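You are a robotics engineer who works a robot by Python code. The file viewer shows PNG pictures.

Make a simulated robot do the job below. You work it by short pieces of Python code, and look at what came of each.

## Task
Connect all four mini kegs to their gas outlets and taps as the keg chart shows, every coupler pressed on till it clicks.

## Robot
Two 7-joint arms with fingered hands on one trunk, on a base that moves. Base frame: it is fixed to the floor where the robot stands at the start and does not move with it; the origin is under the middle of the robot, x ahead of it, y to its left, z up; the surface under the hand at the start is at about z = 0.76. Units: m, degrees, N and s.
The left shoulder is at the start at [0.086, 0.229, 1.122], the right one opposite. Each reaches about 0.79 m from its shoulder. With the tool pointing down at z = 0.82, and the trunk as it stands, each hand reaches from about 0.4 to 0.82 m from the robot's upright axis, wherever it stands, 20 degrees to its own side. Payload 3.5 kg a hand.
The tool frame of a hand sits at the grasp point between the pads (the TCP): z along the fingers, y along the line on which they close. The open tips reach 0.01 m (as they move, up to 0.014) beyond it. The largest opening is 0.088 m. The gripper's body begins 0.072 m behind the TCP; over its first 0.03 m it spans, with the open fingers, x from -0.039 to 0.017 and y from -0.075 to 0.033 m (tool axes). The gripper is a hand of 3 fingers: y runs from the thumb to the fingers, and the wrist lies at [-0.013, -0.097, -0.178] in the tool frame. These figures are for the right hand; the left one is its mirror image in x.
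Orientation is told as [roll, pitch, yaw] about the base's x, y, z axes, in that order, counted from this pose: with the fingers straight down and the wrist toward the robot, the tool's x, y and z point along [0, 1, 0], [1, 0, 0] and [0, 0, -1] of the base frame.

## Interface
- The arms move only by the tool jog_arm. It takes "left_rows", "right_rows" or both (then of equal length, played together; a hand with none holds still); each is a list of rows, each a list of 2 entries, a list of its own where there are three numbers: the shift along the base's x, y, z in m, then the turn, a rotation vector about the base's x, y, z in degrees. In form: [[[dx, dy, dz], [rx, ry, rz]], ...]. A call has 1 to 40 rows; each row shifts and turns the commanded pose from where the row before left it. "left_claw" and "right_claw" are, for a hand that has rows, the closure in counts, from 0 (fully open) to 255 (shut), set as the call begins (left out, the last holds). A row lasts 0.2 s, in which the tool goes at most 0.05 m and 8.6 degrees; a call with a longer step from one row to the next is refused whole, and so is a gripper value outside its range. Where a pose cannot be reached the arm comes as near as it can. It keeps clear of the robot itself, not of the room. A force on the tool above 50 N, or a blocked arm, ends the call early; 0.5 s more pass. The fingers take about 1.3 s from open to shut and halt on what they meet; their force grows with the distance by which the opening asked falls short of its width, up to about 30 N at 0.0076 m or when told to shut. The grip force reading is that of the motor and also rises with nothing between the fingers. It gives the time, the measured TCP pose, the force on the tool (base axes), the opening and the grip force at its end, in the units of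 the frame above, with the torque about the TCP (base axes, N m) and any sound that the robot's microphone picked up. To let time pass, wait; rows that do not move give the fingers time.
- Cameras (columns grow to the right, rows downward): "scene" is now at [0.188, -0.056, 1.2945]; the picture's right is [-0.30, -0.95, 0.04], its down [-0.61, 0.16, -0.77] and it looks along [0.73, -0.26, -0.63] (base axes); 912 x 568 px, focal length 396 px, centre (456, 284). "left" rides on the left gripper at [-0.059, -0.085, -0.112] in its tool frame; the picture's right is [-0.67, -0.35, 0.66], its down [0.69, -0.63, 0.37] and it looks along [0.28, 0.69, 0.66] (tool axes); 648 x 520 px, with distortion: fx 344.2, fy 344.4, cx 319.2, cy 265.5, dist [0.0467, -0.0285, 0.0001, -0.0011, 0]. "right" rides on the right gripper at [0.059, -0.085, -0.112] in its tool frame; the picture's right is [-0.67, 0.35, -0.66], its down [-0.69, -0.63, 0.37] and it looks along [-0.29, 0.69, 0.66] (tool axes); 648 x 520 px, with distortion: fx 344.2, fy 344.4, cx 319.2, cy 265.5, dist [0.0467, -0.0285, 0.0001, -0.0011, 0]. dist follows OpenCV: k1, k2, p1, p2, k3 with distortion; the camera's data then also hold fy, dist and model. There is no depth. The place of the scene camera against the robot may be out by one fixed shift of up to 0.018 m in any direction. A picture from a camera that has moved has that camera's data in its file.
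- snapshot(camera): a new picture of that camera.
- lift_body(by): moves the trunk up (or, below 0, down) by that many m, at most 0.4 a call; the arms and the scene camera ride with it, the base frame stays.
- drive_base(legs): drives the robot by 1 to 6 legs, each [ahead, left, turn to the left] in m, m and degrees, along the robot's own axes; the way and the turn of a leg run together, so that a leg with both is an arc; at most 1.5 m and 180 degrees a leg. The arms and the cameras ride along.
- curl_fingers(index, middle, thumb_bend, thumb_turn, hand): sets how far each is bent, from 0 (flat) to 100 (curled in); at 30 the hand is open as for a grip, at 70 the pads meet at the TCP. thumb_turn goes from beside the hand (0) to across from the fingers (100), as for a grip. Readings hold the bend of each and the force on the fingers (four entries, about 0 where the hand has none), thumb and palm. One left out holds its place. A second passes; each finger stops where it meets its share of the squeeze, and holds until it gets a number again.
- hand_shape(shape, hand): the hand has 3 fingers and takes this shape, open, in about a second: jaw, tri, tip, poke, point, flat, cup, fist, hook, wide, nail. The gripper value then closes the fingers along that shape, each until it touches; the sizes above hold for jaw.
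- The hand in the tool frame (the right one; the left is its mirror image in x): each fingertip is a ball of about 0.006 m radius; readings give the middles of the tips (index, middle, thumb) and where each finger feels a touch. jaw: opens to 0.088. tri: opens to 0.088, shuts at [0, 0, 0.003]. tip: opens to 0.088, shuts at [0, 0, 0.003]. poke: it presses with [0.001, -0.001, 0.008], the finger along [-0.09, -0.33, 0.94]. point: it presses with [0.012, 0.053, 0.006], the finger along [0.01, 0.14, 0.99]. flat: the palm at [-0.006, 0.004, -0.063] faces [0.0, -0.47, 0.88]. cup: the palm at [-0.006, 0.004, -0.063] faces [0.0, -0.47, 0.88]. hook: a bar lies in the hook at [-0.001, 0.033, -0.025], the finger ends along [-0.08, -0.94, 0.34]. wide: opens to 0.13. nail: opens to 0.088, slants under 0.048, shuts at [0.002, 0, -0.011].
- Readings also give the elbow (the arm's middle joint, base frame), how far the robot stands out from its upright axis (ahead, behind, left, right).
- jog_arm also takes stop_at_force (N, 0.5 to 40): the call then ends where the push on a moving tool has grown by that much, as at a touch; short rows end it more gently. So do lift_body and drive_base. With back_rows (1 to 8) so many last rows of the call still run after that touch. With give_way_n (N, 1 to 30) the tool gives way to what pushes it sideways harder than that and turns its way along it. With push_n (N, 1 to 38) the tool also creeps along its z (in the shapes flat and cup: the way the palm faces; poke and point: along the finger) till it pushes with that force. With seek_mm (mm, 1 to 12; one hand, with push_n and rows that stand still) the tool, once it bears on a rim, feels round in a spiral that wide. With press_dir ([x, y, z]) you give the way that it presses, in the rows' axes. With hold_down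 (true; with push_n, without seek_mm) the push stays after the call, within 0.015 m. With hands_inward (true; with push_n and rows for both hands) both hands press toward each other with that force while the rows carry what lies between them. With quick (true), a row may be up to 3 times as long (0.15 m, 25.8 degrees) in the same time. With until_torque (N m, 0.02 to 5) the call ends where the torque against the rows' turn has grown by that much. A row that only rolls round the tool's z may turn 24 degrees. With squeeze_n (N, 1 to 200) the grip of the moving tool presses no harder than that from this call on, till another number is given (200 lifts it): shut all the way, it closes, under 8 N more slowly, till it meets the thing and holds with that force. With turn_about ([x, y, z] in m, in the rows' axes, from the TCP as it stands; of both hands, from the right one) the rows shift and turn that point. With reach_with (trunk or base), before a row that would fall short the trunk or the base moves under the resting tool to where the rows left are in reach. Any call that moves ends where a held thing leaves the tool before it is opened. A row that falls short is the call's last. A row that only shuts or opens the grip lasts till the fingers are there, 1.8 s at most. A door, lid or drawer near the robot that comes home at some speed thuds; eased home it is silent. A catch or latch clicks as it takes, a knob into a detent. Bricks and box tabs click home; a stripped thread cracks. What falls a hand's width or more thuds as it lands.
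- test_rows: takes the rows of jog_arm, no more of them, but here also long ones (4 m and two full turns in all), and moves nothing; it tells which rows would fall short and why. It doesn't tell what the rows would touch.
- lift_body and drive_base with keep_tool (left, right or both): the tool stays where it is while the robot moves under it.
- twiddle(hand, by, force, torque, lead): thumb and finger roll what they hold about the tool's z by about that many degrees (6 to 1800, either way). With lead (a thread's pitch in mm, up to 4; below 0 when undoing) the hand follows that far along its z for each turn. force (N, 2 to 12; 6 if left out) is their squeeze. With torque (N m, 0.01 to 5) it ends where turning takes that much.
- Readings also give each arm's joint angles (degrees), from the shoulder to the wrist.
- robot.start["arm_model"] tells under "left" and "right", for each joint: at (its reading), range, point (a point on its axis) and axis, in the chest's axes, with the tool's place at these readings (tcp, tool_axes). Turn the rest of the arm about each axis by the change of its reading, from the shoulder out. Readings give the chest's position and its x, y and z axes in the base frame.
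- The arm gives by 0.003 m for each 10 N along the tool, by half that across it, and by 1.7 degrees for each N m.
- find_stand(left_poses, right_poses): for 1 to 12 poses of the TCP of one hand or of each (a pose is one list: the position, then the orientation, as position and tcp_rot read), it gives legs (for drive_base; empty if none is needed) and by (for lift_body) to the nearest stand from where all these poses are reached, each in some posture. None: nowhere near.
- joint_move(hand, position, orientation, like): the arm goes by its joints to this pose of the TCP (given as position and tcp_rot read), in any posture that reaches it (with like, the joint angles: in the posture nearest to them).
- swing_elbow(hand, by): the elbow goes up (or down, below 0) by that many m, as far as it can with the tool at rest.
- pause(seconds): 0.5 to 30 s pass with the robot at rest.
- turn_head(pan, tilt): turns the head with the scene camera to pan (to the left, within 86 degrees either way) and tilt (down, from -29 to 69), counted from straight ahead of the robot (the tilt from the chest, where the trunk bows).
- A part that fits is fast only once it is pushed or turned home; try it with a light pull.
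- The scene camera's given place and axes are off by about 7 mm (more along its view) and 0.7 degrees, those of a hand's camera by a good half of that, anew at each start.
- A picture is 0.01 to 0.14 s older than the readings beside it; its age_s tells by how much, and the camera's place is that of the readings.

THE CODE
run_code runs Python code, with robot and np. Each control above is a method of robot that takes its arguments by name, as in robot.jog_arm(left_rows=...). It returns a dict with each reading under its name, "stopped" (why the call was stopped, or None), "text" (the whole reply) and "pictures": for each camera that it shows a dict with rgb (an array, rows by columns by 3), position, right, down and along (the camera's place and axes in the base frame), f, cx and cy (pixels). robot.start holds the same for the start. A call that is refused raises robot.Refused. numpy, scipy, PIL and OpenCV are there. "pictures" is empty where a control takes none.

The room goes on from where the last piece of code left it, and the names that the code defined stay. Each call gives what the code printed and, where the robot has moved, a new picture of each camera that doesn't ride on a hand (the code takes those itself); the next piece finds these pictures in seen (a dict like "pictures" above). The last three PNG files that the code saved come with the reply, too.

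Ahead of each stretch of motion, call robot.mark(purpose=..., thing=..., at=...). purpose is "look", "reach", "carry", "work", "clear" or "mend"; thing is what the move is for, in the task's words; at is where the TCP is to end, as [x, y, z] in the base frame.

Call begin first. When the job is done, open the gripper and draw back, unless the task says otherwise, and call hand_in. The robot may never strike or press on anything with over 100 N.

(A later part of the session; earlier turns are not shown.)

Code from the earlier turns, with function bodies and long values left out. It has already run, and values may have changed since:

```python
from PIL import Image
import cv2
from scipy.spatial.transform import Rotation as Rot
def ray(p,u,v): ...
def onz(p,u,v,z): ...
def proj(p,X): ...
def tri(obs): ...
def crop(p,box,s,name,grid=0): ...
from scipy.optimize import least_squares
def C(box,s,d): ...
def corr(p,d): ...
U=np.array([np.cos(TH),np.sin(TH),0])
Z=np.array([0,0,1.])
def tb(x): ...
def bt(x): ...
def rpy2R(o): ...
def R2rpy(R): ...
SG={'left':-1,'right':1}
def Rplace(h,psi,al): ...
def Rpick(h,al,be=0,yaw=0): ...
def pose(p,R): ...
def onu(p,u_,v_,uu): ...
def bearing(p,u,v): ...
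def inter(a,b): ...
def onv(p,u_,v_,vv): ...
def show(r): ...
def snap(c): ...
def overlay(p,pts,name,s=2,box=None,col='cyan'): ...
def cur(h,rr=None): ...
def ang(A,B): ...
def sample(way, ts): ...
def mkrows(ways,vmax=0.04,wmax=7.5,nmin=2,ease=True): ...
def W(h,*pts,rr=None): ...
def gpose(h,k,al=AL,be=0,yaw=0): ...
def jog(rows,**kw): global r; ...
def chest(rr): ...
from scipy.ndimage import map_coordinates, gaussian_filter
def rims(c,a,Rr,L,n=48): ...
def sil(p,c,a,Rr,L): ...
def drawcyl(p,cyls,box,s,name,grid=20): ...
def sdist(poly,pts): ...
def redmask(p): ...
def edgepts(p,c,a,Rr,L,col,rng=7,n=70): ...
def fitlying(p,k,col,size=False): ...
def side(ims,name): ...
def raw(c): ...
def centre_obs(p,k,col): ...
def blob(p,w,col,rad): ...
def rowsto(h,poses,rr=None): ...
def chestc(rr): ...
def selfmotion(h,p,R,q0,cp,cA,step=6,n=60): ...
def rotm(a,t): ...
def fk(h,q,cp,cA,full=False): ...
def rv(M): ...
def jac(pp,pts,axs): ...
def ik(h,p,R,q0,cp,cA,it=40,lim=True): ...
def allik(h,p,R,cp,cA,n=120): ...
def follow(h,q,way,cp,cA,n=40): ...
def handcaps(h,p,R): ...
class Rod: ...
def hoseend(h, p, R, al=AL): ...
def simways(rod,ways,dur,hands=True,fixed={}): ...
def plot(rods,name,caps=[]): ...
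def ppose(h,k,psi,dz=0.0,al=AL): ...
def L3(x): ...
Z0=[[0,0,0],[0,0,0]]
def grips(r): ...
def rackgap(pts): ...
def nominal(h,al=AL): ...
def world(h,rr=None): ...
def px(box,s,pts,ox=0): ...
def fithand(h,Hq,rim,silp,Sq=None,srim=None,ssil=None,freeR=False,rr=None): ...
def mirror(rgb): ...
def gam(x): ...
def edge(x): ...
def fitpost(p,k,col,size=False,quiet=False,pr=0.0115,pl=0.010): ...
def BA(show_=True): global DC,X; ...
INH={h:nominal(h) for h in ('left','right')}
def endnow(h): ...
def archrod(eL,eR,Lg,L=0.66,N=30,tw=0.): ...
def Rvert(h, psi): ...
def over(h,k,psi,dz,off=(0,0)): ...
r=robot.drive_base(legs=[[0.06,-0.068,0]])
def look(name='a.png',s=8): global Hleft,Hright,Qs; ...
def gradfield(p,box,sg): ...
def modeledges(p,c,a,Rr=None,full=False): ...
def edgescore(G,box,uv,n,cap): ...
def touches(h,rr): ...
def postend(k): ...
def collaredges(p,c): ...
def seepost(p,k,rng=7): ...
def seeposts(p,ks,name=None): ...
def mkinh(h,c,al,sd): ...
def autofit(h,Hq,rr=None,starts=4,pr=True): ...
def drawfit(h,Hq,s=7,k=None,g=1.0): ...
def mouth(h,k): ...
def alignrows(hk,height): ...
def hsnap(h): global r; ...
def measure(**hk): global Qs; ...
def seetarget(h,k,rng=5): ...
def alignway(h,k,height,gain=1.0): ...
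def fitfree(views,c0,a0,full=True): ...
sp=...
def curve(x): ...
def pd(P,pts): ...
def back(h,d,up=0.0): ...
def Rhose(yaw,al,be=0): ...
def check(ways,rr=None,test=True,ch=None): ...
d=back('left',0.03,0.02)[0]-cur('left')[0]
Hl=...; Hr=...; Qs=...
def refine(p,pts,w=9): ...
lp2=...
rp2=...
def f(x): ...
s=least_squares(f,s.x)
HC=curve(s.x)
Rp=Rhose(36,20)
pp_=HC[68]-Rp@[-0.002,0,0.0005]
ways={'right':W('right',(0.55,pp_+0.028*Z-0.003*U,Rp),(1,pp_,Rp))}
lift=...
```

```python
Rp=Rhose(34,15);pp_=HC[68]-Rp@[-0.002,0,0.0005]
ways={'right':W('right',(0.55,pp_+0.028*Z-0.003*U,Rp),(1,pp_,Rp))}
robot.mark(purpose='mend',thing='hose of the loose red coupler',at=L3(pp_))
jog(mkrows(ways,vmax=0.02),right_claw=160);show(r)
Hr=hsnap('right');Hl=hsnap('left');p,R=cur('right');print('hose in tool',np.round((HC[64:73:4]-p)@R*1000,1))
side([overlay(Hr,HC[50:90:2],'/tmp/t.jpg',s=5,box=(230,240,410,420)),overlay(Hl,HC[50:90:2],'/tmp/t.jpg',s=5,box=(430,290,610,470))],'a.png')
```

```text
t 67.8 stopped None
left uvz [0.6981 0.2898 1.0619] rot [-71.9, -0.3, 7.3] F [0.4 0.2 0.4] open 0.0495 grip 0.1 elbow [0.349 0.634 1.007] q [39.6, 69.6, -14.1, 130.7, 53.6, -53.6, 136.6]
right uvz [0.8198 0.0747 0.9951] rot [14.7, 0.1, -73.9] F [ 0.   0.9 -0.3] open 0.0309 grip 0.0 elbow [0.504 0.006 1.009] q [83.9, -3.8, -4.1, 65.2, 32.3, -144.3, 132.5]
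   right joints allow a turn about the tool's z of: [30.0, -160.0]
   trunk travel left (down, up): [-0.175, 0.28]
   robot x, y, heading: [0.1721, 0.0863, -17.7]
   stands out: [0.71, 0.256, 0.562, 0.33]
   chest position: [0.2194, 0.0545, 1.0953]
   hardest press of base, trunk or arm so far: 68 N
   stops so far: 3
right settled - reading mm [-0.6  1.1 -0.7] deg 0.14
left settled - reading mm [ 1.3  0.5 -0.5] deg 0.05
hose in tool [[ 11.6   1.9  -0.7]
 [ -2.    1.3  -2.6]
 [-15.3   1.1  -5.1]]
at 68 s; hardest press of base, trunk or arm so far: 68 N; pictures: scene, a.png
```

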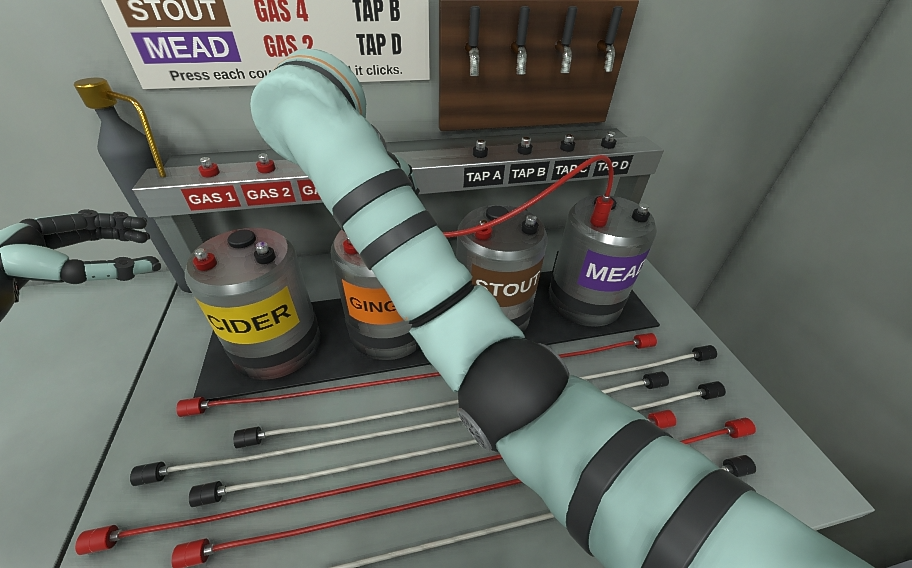

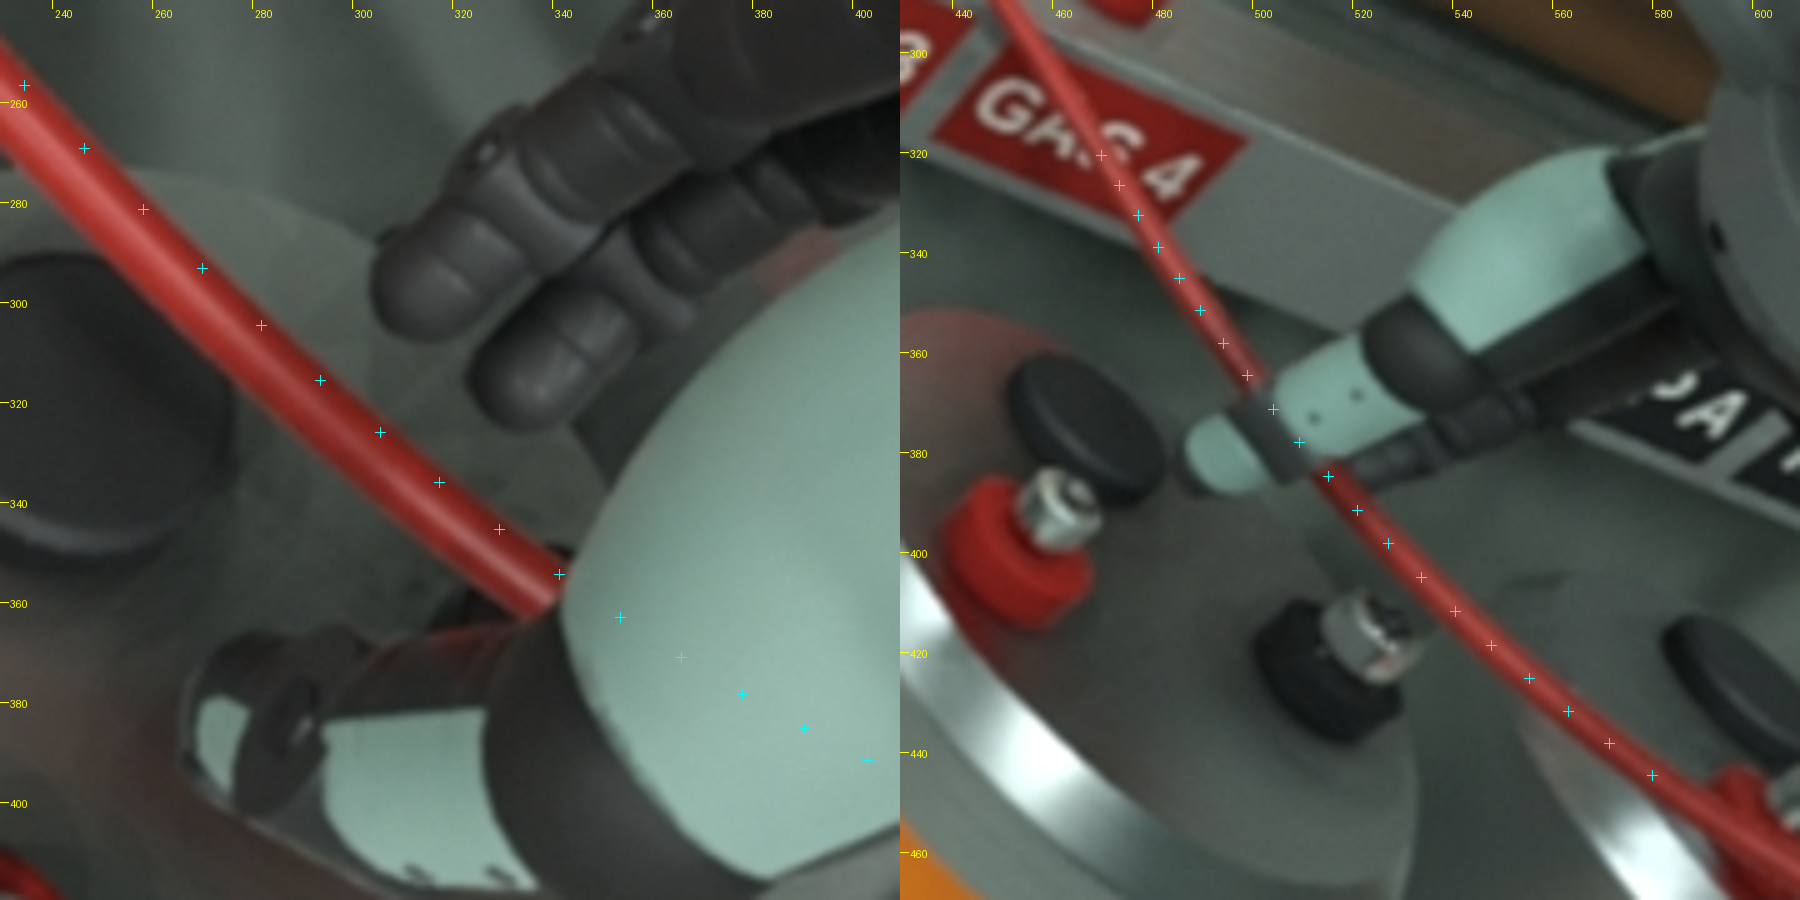

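```python
jog(dict(right_rows=[[L3(-0.002*cur('right')[1][:,2]),[0,0,0]]]+[Z0]*8),right_claw=255,squeeze_n=14);show(r);grips(r)
Hr=hsnap('right');Hl=hsnap('left')
side([crop(Hr,(230,240,410,420),5,'/tmp/t.jpg',20),crop(Hl,(430,290,610,470),5,'/tmp/t.jpg',20)],'a.png')
```

```text
t 70.4 stopped None
left uvz [0.6983 0.2897 1.0618] rot [-71.9, -0.3, 7.3] F [ 0.6 -0.2 -0.1] open 0.0495 grip 0.1 elbow [0.349 0.634 1.007] q [39.6, 69.6, -14.2, 130.7, 53.6, -53.6, 136.6]
right uvz [0.8192 0.0735 0.9972] rot [14.7, 0.1, -73.9] F [-0.4  0.7 -0.1] open 0.0 grip 14.4 elbow [ 0.502 -0.     1.01 ] q [84.2, -3.7, -4.0, 64.9, 32.3, -144.1, 132.4]
   right joints allow a turn about the tool's z of: [30.0, -160.0]
   trunk travel left (down, up): [-0.175, 0.28]
   robot x, y, heading: [0.1721, 0.0863, -17.7]
   stands out: [0.7, 0.256, 0.562, 0.33]
   chest position: [0.2193, 0.0544, 1.0953]
   hardest press of base, trunk or arm so far: 68 N
   stops so far: 3
left open 0.0495 ff [0.0, 0.1, 0.0, 0.0, 0.0, 0.0] tips [[-0.0062, 0.0308, 0.0032], [0.0092, 0.0306, 0.0027], [0.0, -0.032, 0.0039]] touch None
right open 0.0 ff [0.0, 0.1, 0.0, 0.0, 0.1, 0.0] tips [[0.0047, 0.005, 0.0035], [-0.009, 0.0047, 0.0049], [-0.0002, -0.0084, 0.0041]] touch None
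right settled - reading mm [0.7 0.4 0.2] deg 0.08
left settled - reading mm [ 1.2  0.5 -0.5] deg 0.06
at 71 s; hardest press of base, trunk or arm so far: 68 N; pictures: scene, a.png
```

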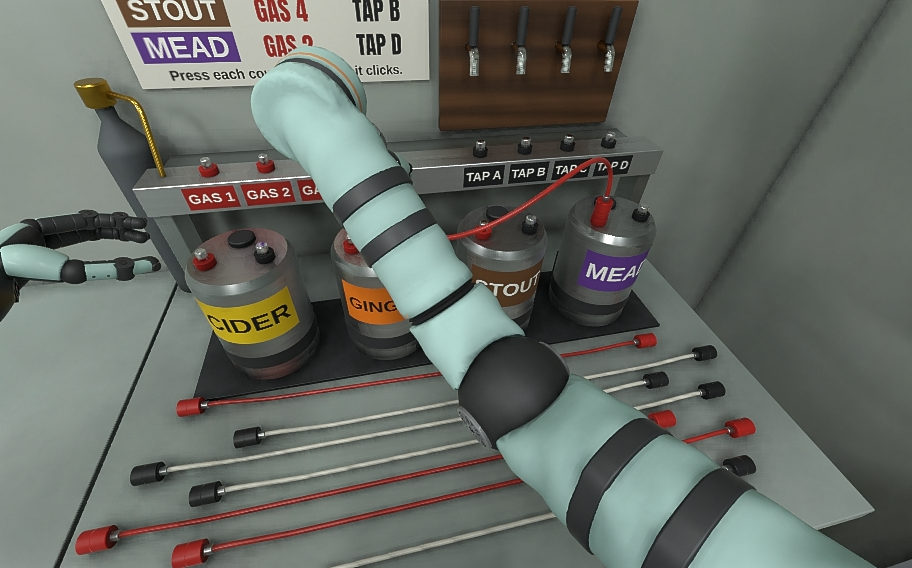

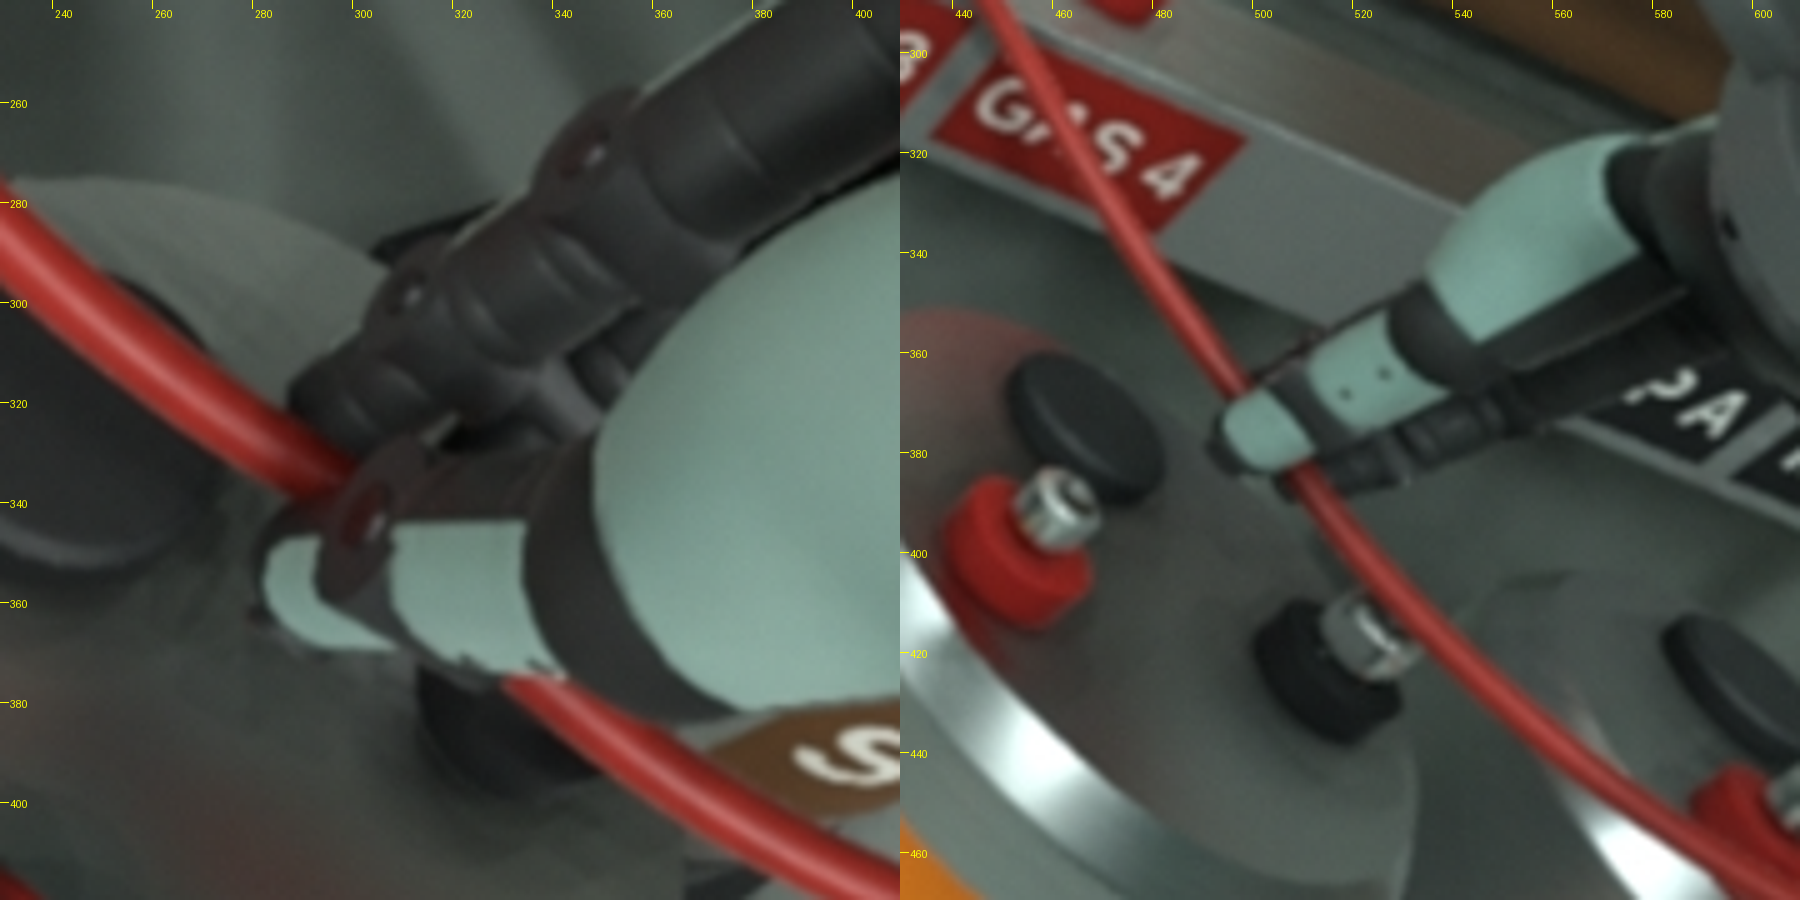

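```python
jog(dict(right_rows=[Z0,[[0,0,0.005],[0,0,0]],[[0,0,0.008],[0,0,0]],[[0,0,0.008],[0,0,0]]]));show(r);grips(r)
Hr=hsnap('right');Hl=hsnap('left')
side([crop(Hr,(230,240,410,420),5,'/tmp/t.jpg',20),crop(Hl,(360,200,630,470),900/270,'/tmp/t.jpg',20)],'a.png')
```

```text
t 71.8 stopped None
left uvz [0.6982 0.2898 1.0618] rot [-71.9, -0.3, 7.3] F [-0.  -0.3 -0.4] open 0.0495 grip 0.1 elbow [0.349 0.634 1.007] q [39.6, 69.6, -14.2, 130.7, 53.6, -53.6, 136.6]
right uvz [0.818  0.0724 1.0176] rot [14.7, 0.2, -73.9] F [ 0.2  0.7 -0.1] open 0.0 grip 14.1 elbow [0.508 0.008 1.022] q [86.9, -4.3, -1.5, 64.1, 32.4, -146.4, 132.2]
   right joints allow a turn about the tool's z of: [30.0, -150.0]
   trunk travel left (down, up): [-0.175, 0.28]
   robot x, y, heading: [0.1721, 0.0863, -17.7]
   stands out: [0.699, 0.256, 0.562, 0.33]
   chest position: [0.2193, 0.0545, 1.0953]
   hardest press of base, trunk or arm so far: 68 N
   stops so far: 3
left open 0.0495 ff [0.1, 0.0, 0.1, 0.1, 0.1, 0.0] tips [[-0.0062, 0.0308, 0.0032], [0.0092, 0.0306, 0.0027], [0.0, -0.032, 0.0039]] touch None
right open 0.0 ff [0.0, 0.0, 0.0, 0.1, 0.1, 0.0] tips [[0.0061, 0.0054, 0.0042], [-0.009, 0.0047, 0.0049], [0.0009, -0.0081, 0.0044]] touch None
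right settled - reading mm [ 0.7  2.6 -0.1] deg 0.09
left settled - reading mm [ 1.3  0.5 -0.5] deg 0.06
at 72 s; hardest press of base, trunk or arm so far: 68 N; pictures: scene, a.png
```

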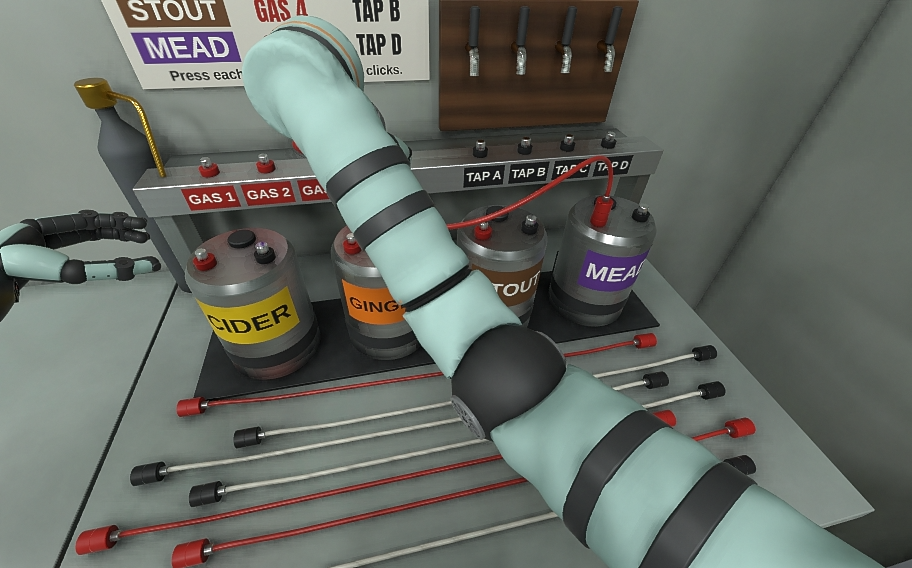

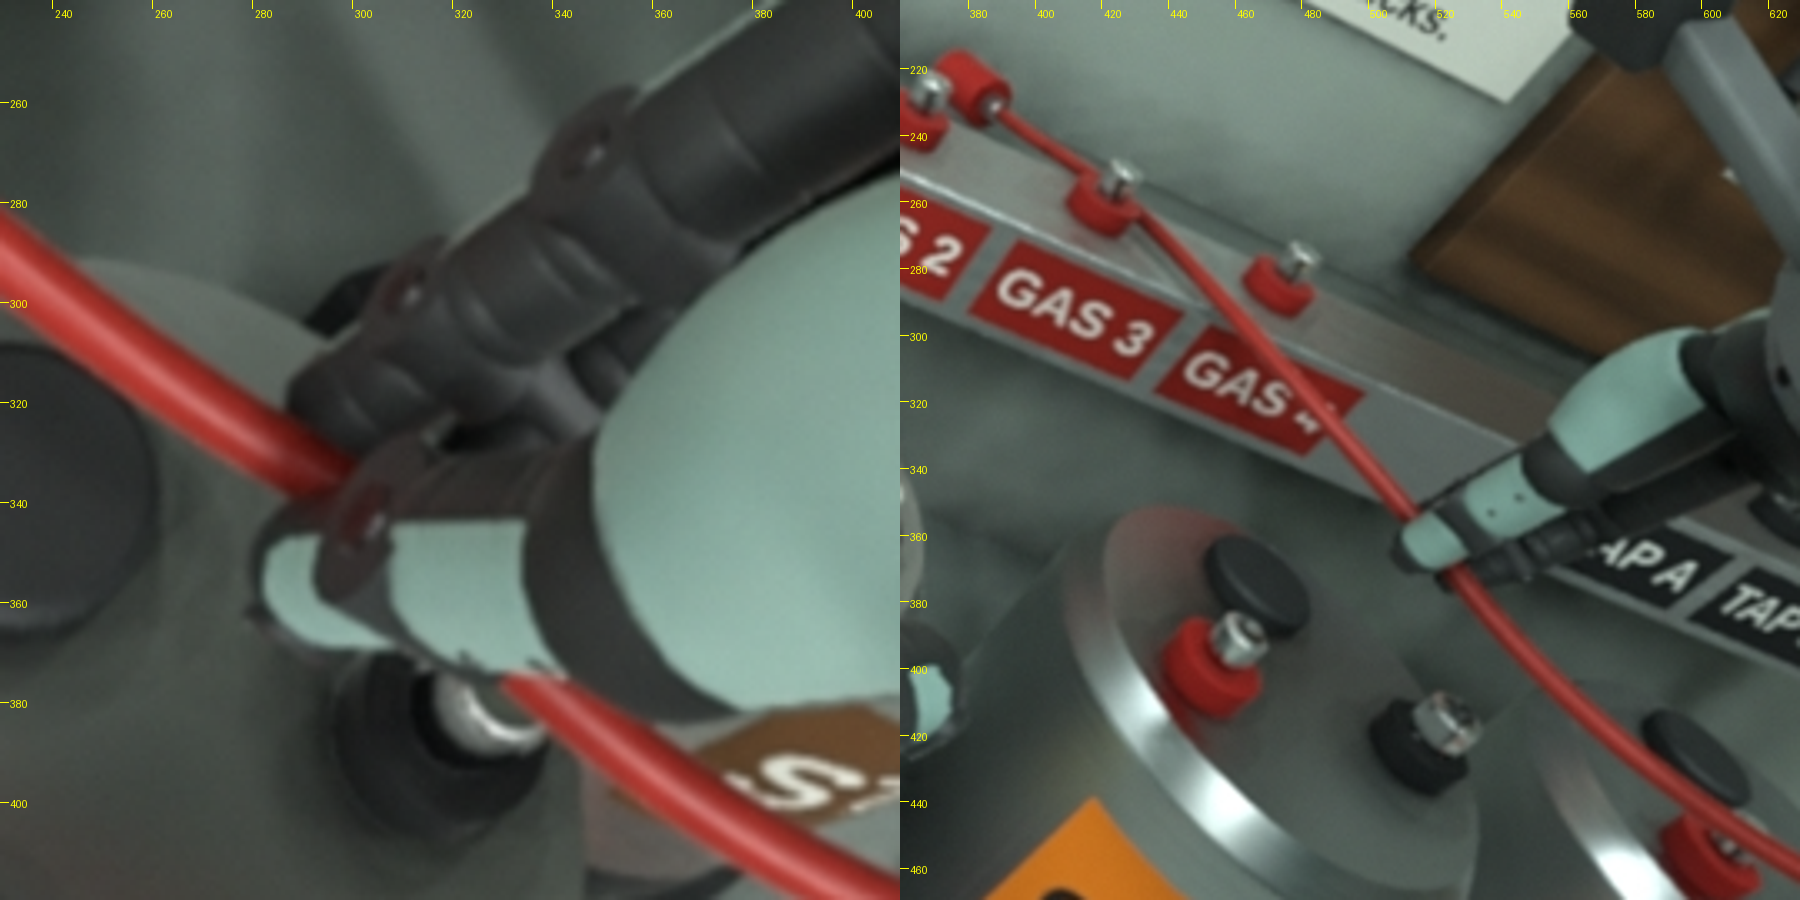

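```python
lift=[(bt([0.825,0.075,1.10]),Rhose(36,38,3)),(bt([0.80,0.06,1.19]),Rhose(44,48,15)),(bt([0.715,0.035,1.25]),Rhose(70,28,42))]
ways={'right':W('right',(0.3,*lift[0]),(0.62,*lift[1]),(1,*lift[2]))}
_=check(ways)
robot.mark(purpose='mend',thing='loose red coupler off the ledge by its hose',at=L3(lift[2][0]))
jog(mkrows(ways,vmax=0.016,wmax=4));show(r);grips(r)
```

```text
right end q [  86.   18.   -9.  117.   52. -137.   97.] err 0.0 elbow [ 0.55 -0.11  1.04] |q6| [129. 147.] max q7 132.0 minz elbow 1.01 rack gap 0.315
every row is in reach
t 79.0 stopped None
left uvz [0.6983 0.2897 1.0619] rot [-71.9, -0.3, 7.3] F [ 0.1 -0.6 -0.1] open 0.0495 grip 0.1 elbow [0.351 0.636 1.009] q [39.6, 69.7, -14.0, 130.7, 53.7, -53.5, 136.5]
right uvz [0.7158 0.0319 1.2484] rot [28.0, -42.2, -37.7] F [ 0.5 -0.  -0.4] open 0.0 grip 13.8 elbow [ 0.532 -0.129  1.06 ] q [87.2, 24.7, -13.2, 117.5, 56.2, -135.3, 103.0]
   right joints allow a turn about the tool's z of: [50.0, -320.0]
   trunk travel left (down, up): [-0.175, 0.28]
   robot x, y, heading: [0.1721, 0.0863, -17.7]
   stands out: [0.602, 0.256, 0.561, 0.342]
   chest position: [0.2177, 0.0552, 1.0952]
   hardest press of base, trunk or arm so far: 68 N
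   stops so far: 3
left open 0.0495 ff [0.0, 0.0, 0.1, 0.0, 0.1, 0.0] tips [[-0.0062, 0.0308, 0.0032], [0.0092, 0.0306, 0.0027], [0.0, -0.032, 0.0039]] touch None
right open 0.0 ff [0.1, 0.0, 0.1, 0.1, 0.0, 0.0] tips [[0.0061, 0.0054, 0.0042], [-0.0094, 0.004, 0.0041], [0.0009, -0.0081, 0.0044]] touch None
at 79 s; hardest press of base, trunk or arm so far: 68 N; pictures: scene
```

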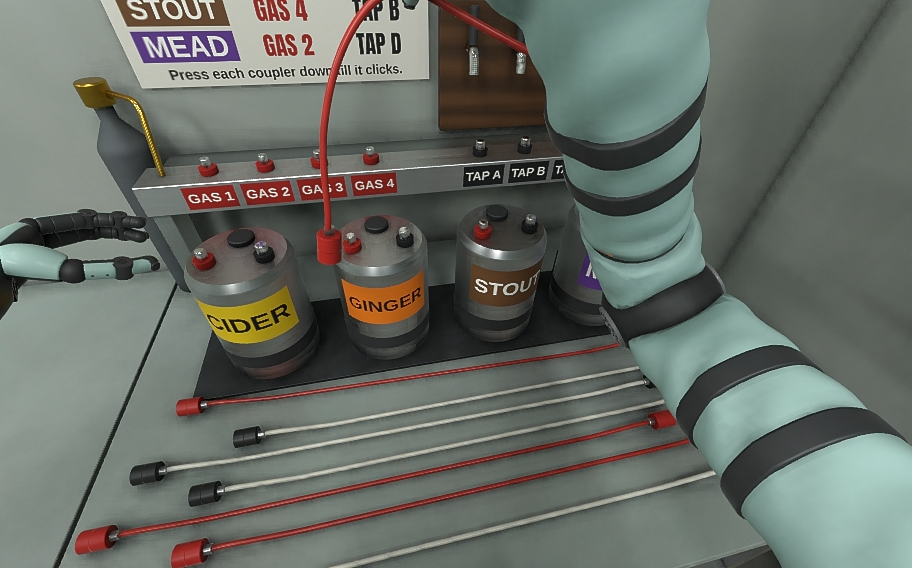

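```python
def redblob(p,uv,rad,k):
    f=p['rgb'].astype(float);m=((f[...,0]-f[...,1])>35).astype(np.uint8);m=cv2.morphologyEx(m,cv2.MORPH_OPEN,cv2.getStructuringElement(cv2.MORPH_ELLIPSE,(k,k)))
    n,lab,st,cen=cv2.connectedComponentsWithStats(m);i=1+np.argmax([st[j,4]*(np.hypot(*(cen[j]-uv))<rad) for j in range(1,n)]);return cen[i]
for i in range(2):
    Hl=hsnap('left');Qs=snap('scene');Hr=hsnap('right')
    a=redblob(Qs,(330,247),30,17);print(a)
side([Image.fromarray(Hl['rgb']).resize((900,722)),Image.fromarray(Hr['rgb']).resize((900,722))],'b.png')
o,d=ray(Qs,*a);guess=o+d*0.46;b=redblob(Hl,proj(Hl,guess)[0],90,19);c0,e=tri([(Qs,*a),(Hl,*b)]);print(tb(c0),e)
cL,aL=fitfree([Hl,Qs],c0,bt([0,-0.2,0.98]))
```

```text
left settled - reading mm [ 1.3  0.4 -0.6] deg 0.06
right settled - reading mm [0.4 0.1 1.5] deg 0.21
[324.89081456 236.3067591 ]
left settled - reading mm [0. 0. 0.] deg 0.00
right settled - reading mm [0. 0. 0.] deg 0.00
[324.89081456 236.3067591 ]
[0.71181699 0.13270747 1.04243846] [array([-0.1, -2.1]), array([-1.3,  3.6])]
centre [0.714  0.1322 1.0439] toward hose [-0.021 -0.206  0.978] [-383.9 -383.9 -383.9 -383.8 -291.4]
at 81 s; hardest press of base, trunk or arm so far: 68 N; pictures: b.png, a.png
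```

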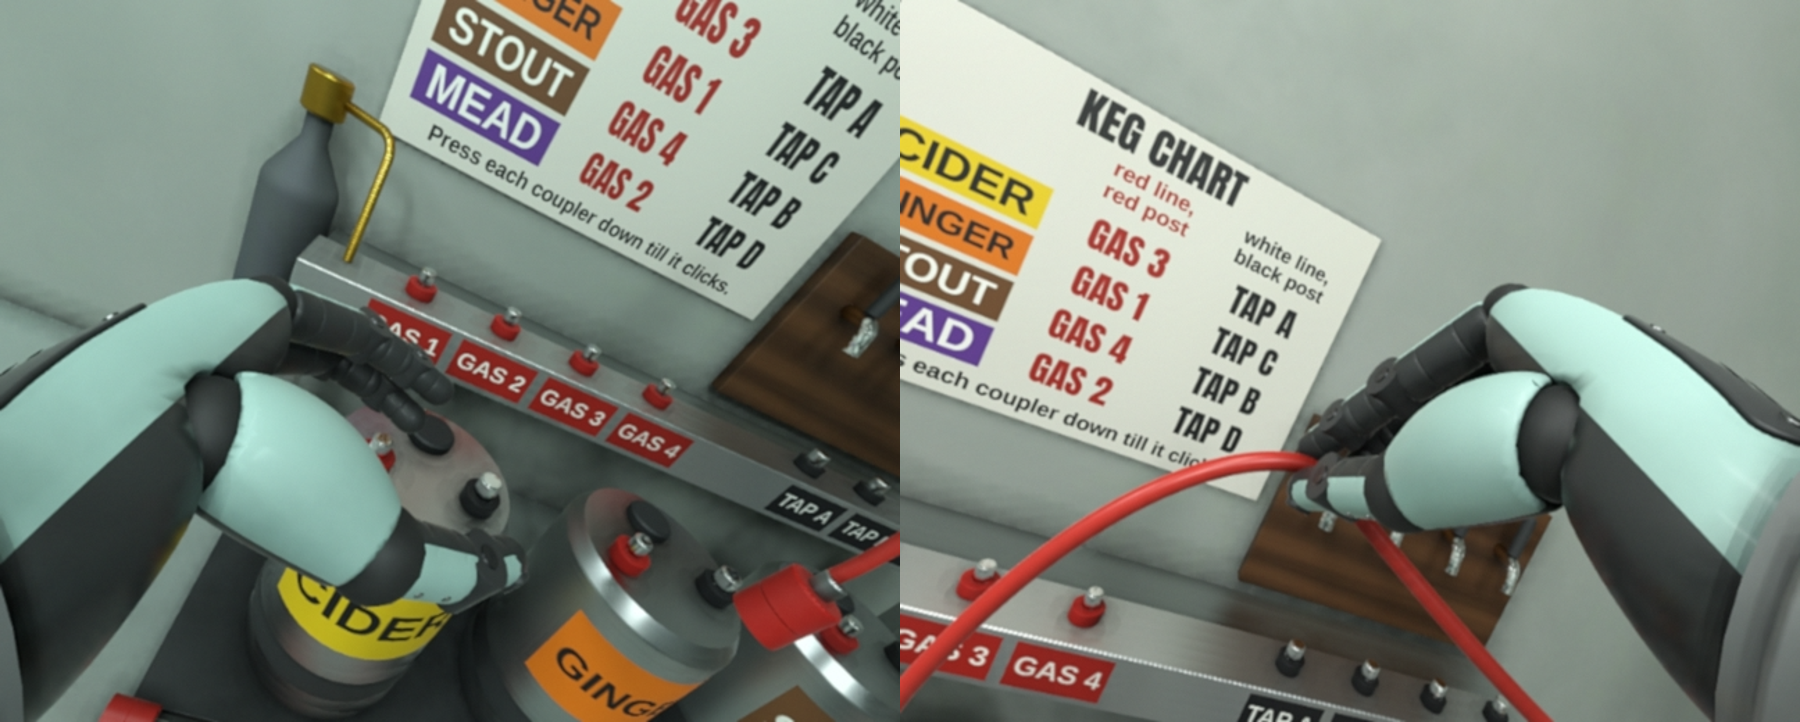

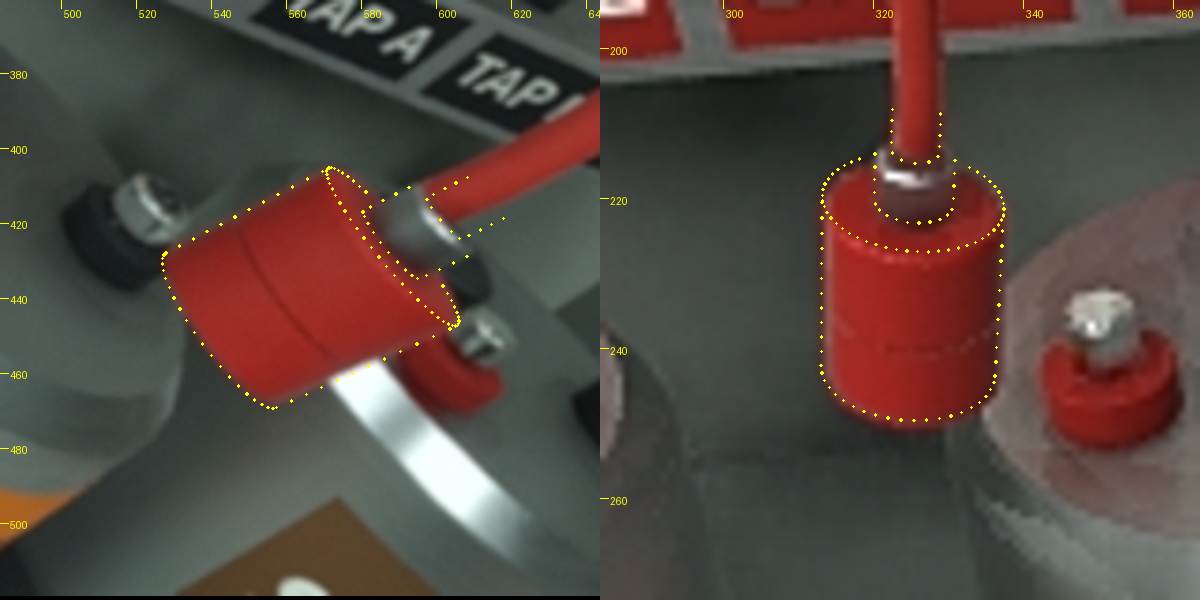

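```python
def airpose(h,c,a,psi,al=15,bk=0.0):
    w=np.cross(Z,a);R=Rot.from_rotvec(w/np.linalg.norm(w)*np.arcsin(np.linalg.norm(w))).as_matrix()@Rplace(h,psi,al)
    ct=np.array([-0.0035*SG[h],0,0.0015+bk]);return c-R@ct,R
ways={'left':W('left',(1,*airpose('left',cL-0.005*U,aL,55,bk=0.05)))}
_=check(ways)
robot.mark(purpose='mend',thing='hanging red coupler',at=L3(cL))
rows=mkrows(ways,vmax=0.025);rows['left_rows']+=[Z0]*5
jog(rows);show(r)
Hl=hsnap('left');Qs=snap('scene');a=redblob(Qs,(328,240),30,17);b=redblob(Hl,proj(Hl,cL)[0],90,23);c0,e=tri([(Qs,*a),(Hl,*b)]);print(tb(c0),e)
cL,aL=fitfree([Hl,Qs],c0,aL)
```

```text
left end q [  63.   43.  -36.  136.   45. -107.  161.] err 0.0 elbow [0.49 0.5  0.97] |q6| [ 53. 107.] max q7 161.0 minz elbow 0.97 
every row is in reach
t 84.4 stopped None
left uvz [0.6794 0.1658 1.0694] rot [-65.8, -7.5, 16.7] F [0.3 0.3 0.1] open 0.0495 grip 0.0 elbow [0.467 0.487 0.944] q [59.0, 35.7, -30.0, 136.2, 43.9, -110.0, 154.6]
right uvz [0.7162 0.032  1.2489] rot [28.0, -42.2, -37.7] F [ 1.3  1.2 -0.8] open 0.0 grip 14.3 elbow [ 0.531 -0.127  1.059] q [87.1, 24.6, -13.2, 117.7, 56.3, -135.5, 103.1]
   left joints allow a turn about the tool's z of: [340.0, -30.0]
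   trunk travel left (down, up): [-0.175, 0.28]
   robot x, y, heading: [0.1721, 0.0863, -17.7]
   stands out: [0.594, 0.256, 0.412, 0.343]
   chest position: [0.2187, 0.0536, 1.0946]
   hardest press of base, trunk or arm so far: 68 N
   stops so far: 3
left settled - reading mm [-0.2  2.8 -0.3] deg 0.23
[0.70951731 0.13092342 1.03637219] [array([ 0. , -0.9]), array([-0.7,  1.5])]
centre [0.7094 0.1305 1.039 ] toward hose [-0.01  -0.199  0.98 ] [-388.4 -388.4 -388.4 -388.4 -388.3]
at 85 s; hardest press of base, trunk or arm so far: 68 N; pictures: scene, a.png
```

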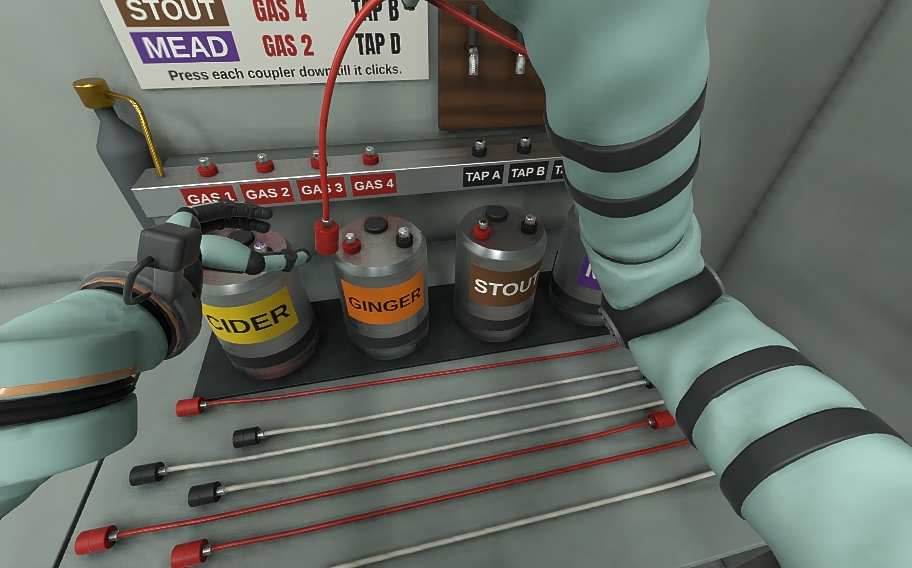

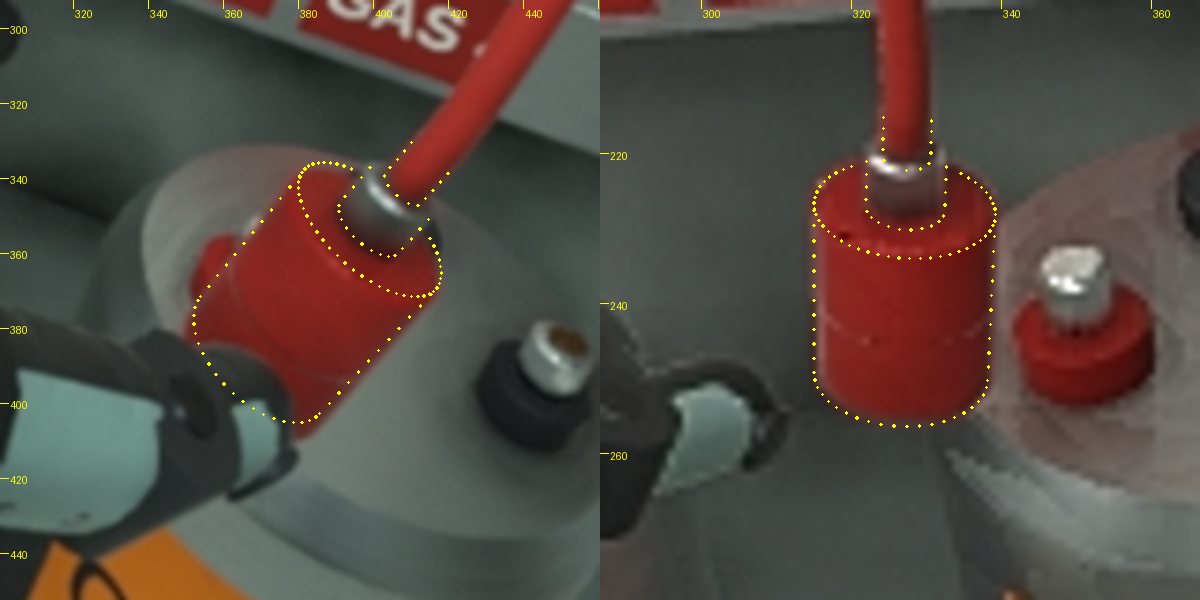

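```python
ways={'left':W('left',(1,*airpose('left',cL+bt([0.0005,0.0005,0.0005]),aL,55)))}
rows=mkrows(ways,vmax=0.014);rows['left_rows']+=[Z0]*6
jog(rows);show(r)
Hl=hsnap('left');Qs=snap('scene')
cL,aL=fitfree([Hl,Qs],cL,aL,full=False);p,R=cur('left');print('in tool',np.round(R.T@(cL-p)*1000,1),np.round(R.T@aL,3))
```

```text
t 89.6 stopped None
left uvz [0.7093 0.1313 1.0411] rot [-65.8, -6.8, 16.7] F [ 0.4  0.2 -0.2] open 0.0495 grip 0.0 elbow [0.469 0.456 0.927] q [58.9, 29.1, -34.5, 126.7, 33.4, -102.1, 150.4]
right uvz [0.7162 0.032  1.249 ] rot [28.0, -42.2, -37.7] F [ 0.5  0.2 -1.3] open 0.0 grip 13.4 elbow [ 0.532 -0.128  1.062] q [86.8, 24.7, -13.3, 117.8, 56.1, -135.3, 103.1]
   left joints allow a turn about the tool's z of: [340.0, -40.0]
   trunk travel left (down, up): [-0.175, 0.28]
   robot x, y, heading: [0.1721, 0.0863, -17.7]
   stands out: [0.609, 0.256, 0.377, 0.343]
   chest position: [0.218, 0.0541, 1.0957]
   hardest press of base, trunk or arm so far: 68 N
   stops so far: 3
left settled - reading mm [ 0.1 -0.4  1. ] deg 0.23
centre [0.7062 0.1315 1.0422] toward hose [-0.041 -0.197  0.98 ] [-348.9 -348.9 -348.9 -348.9 -348.8]
in tool [ 0.6 -2.3 -2.2] [-0.96  -0.027 -0.279]
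at 90 s; hardest press of base, trunk or arm so far: 68 N; pictures: scene, a.png
```

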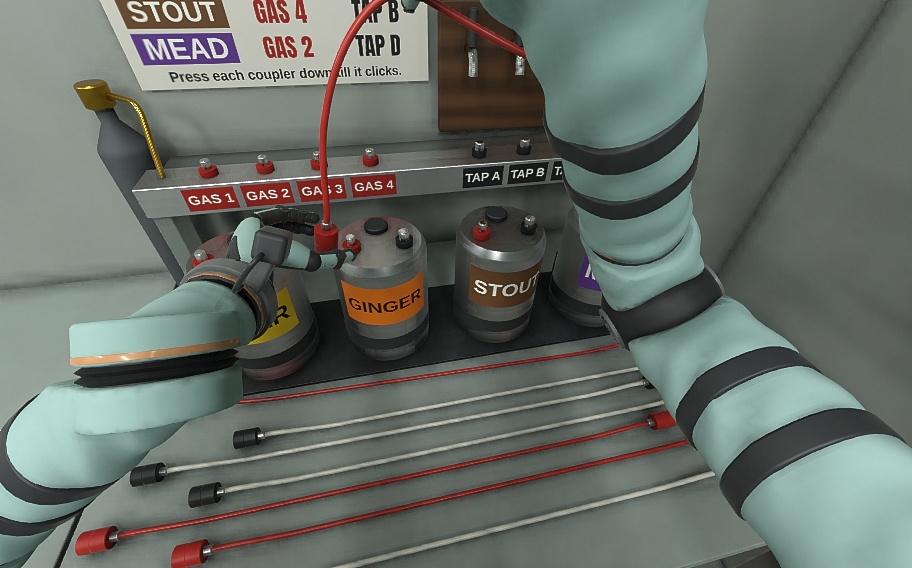

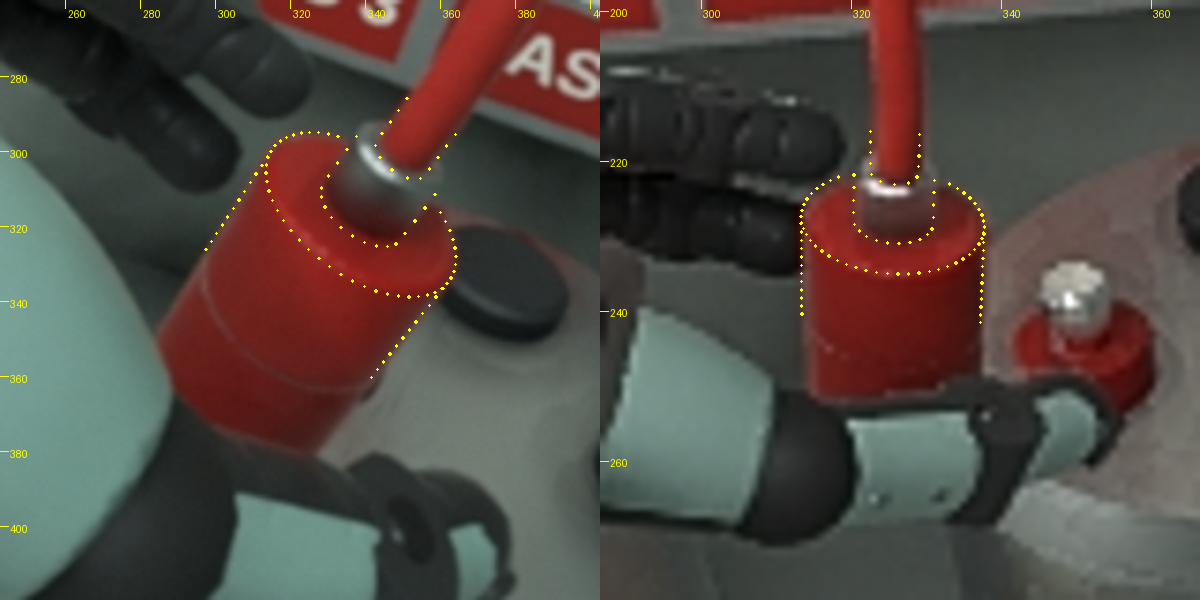

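```python
d=cur('left')[1]@[-0.0015,-0.001,-0.0015]
jog(dict(left_rows=[[L3(d),[0,0,0]]]+[Z0]*9),left_claw=255);show(r);grips(r)
INH['left']=mkinh('left',[2,-1,0],15,0)
Hl=hsnap('left');autofit('left',Hl);drawfit('left',Hl).save('a.png')
```

```text
t 92.1 stopped stopped in row 10 (left hand): the held thing left the tool; the commanded pose is now the measured one
left uvz [0.7067 0.132  1.0428] rot [-65.8, -6.8, 16.7] F [-0.4 -0.5 -0.1] open 0.004 grip 29.9 elbow [0.467 0.451 0.927] q [58.9, 28.9, -34.3, 127.1, 33.8, -102.8, 150.4]
right uvz [0.7138 0.0313 1.2489] rot [28.0, -42.2, -37.7] F [ 0.6  0.5 -1. ] open 0.0 grip 13.8 elbow [ 0.532 -0.128  1.062] q [86.9, 24.6, -13.2, 117.8, 56.3, -135.5, 103.1]
   left joints allow a turn about the tool's z of: [340.0, -40.0]
   trunk travel left (down, up): [-0.175, 0.279]
   robot x, y, heading: [0.1721, 0.0863, -17.7]
   stands out: [0.594, 0.256, 0.376, 0.343]
   chest position: [0.2179, 0.054, 1.0957]
   hardest press of base, trunk or arm so far: 68 N
   stops so far: 3
   stopped in row 10 (left hand): the held thing left the tool; the commanded pose is now the measured one
left open 0.004 ff [2.7, 0.1, 0.0, 0.0, 2.6, 0.1] tips [[-0.0057, 0.0012, 0.0007], [0.009, 0.0036, 0.0], [0.0002, 0.0016, -0.0016]] touch [[-0.0056, 0.0125, -0.0263], None, [0.0, -0.0069, -0.0239]]
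right open 0.0 ff [0.0, 0.1, 0.0, 0.0, 0.0, 0.0] tips [[0.0061, 0.0054, 0.0042], [-0.0094, 0.004, 0.0041], [0.0009, -0.0081, 0.0044]] touch None
left settled - reading mm [ 1.7 -0.9  0.9] deg 0.19
left c [ 2.7 -5.9 -6. ] alpha 10.7 side -6.7 tilt uv deg [ -3.5 -18.4] scale 0.940 scores [-103.5 -101.5  -98.9] touch [15.8  5.9]
at 92 s; hardest press of base, trunk or arm so far: 68 N; pictures: scene, a.png
```

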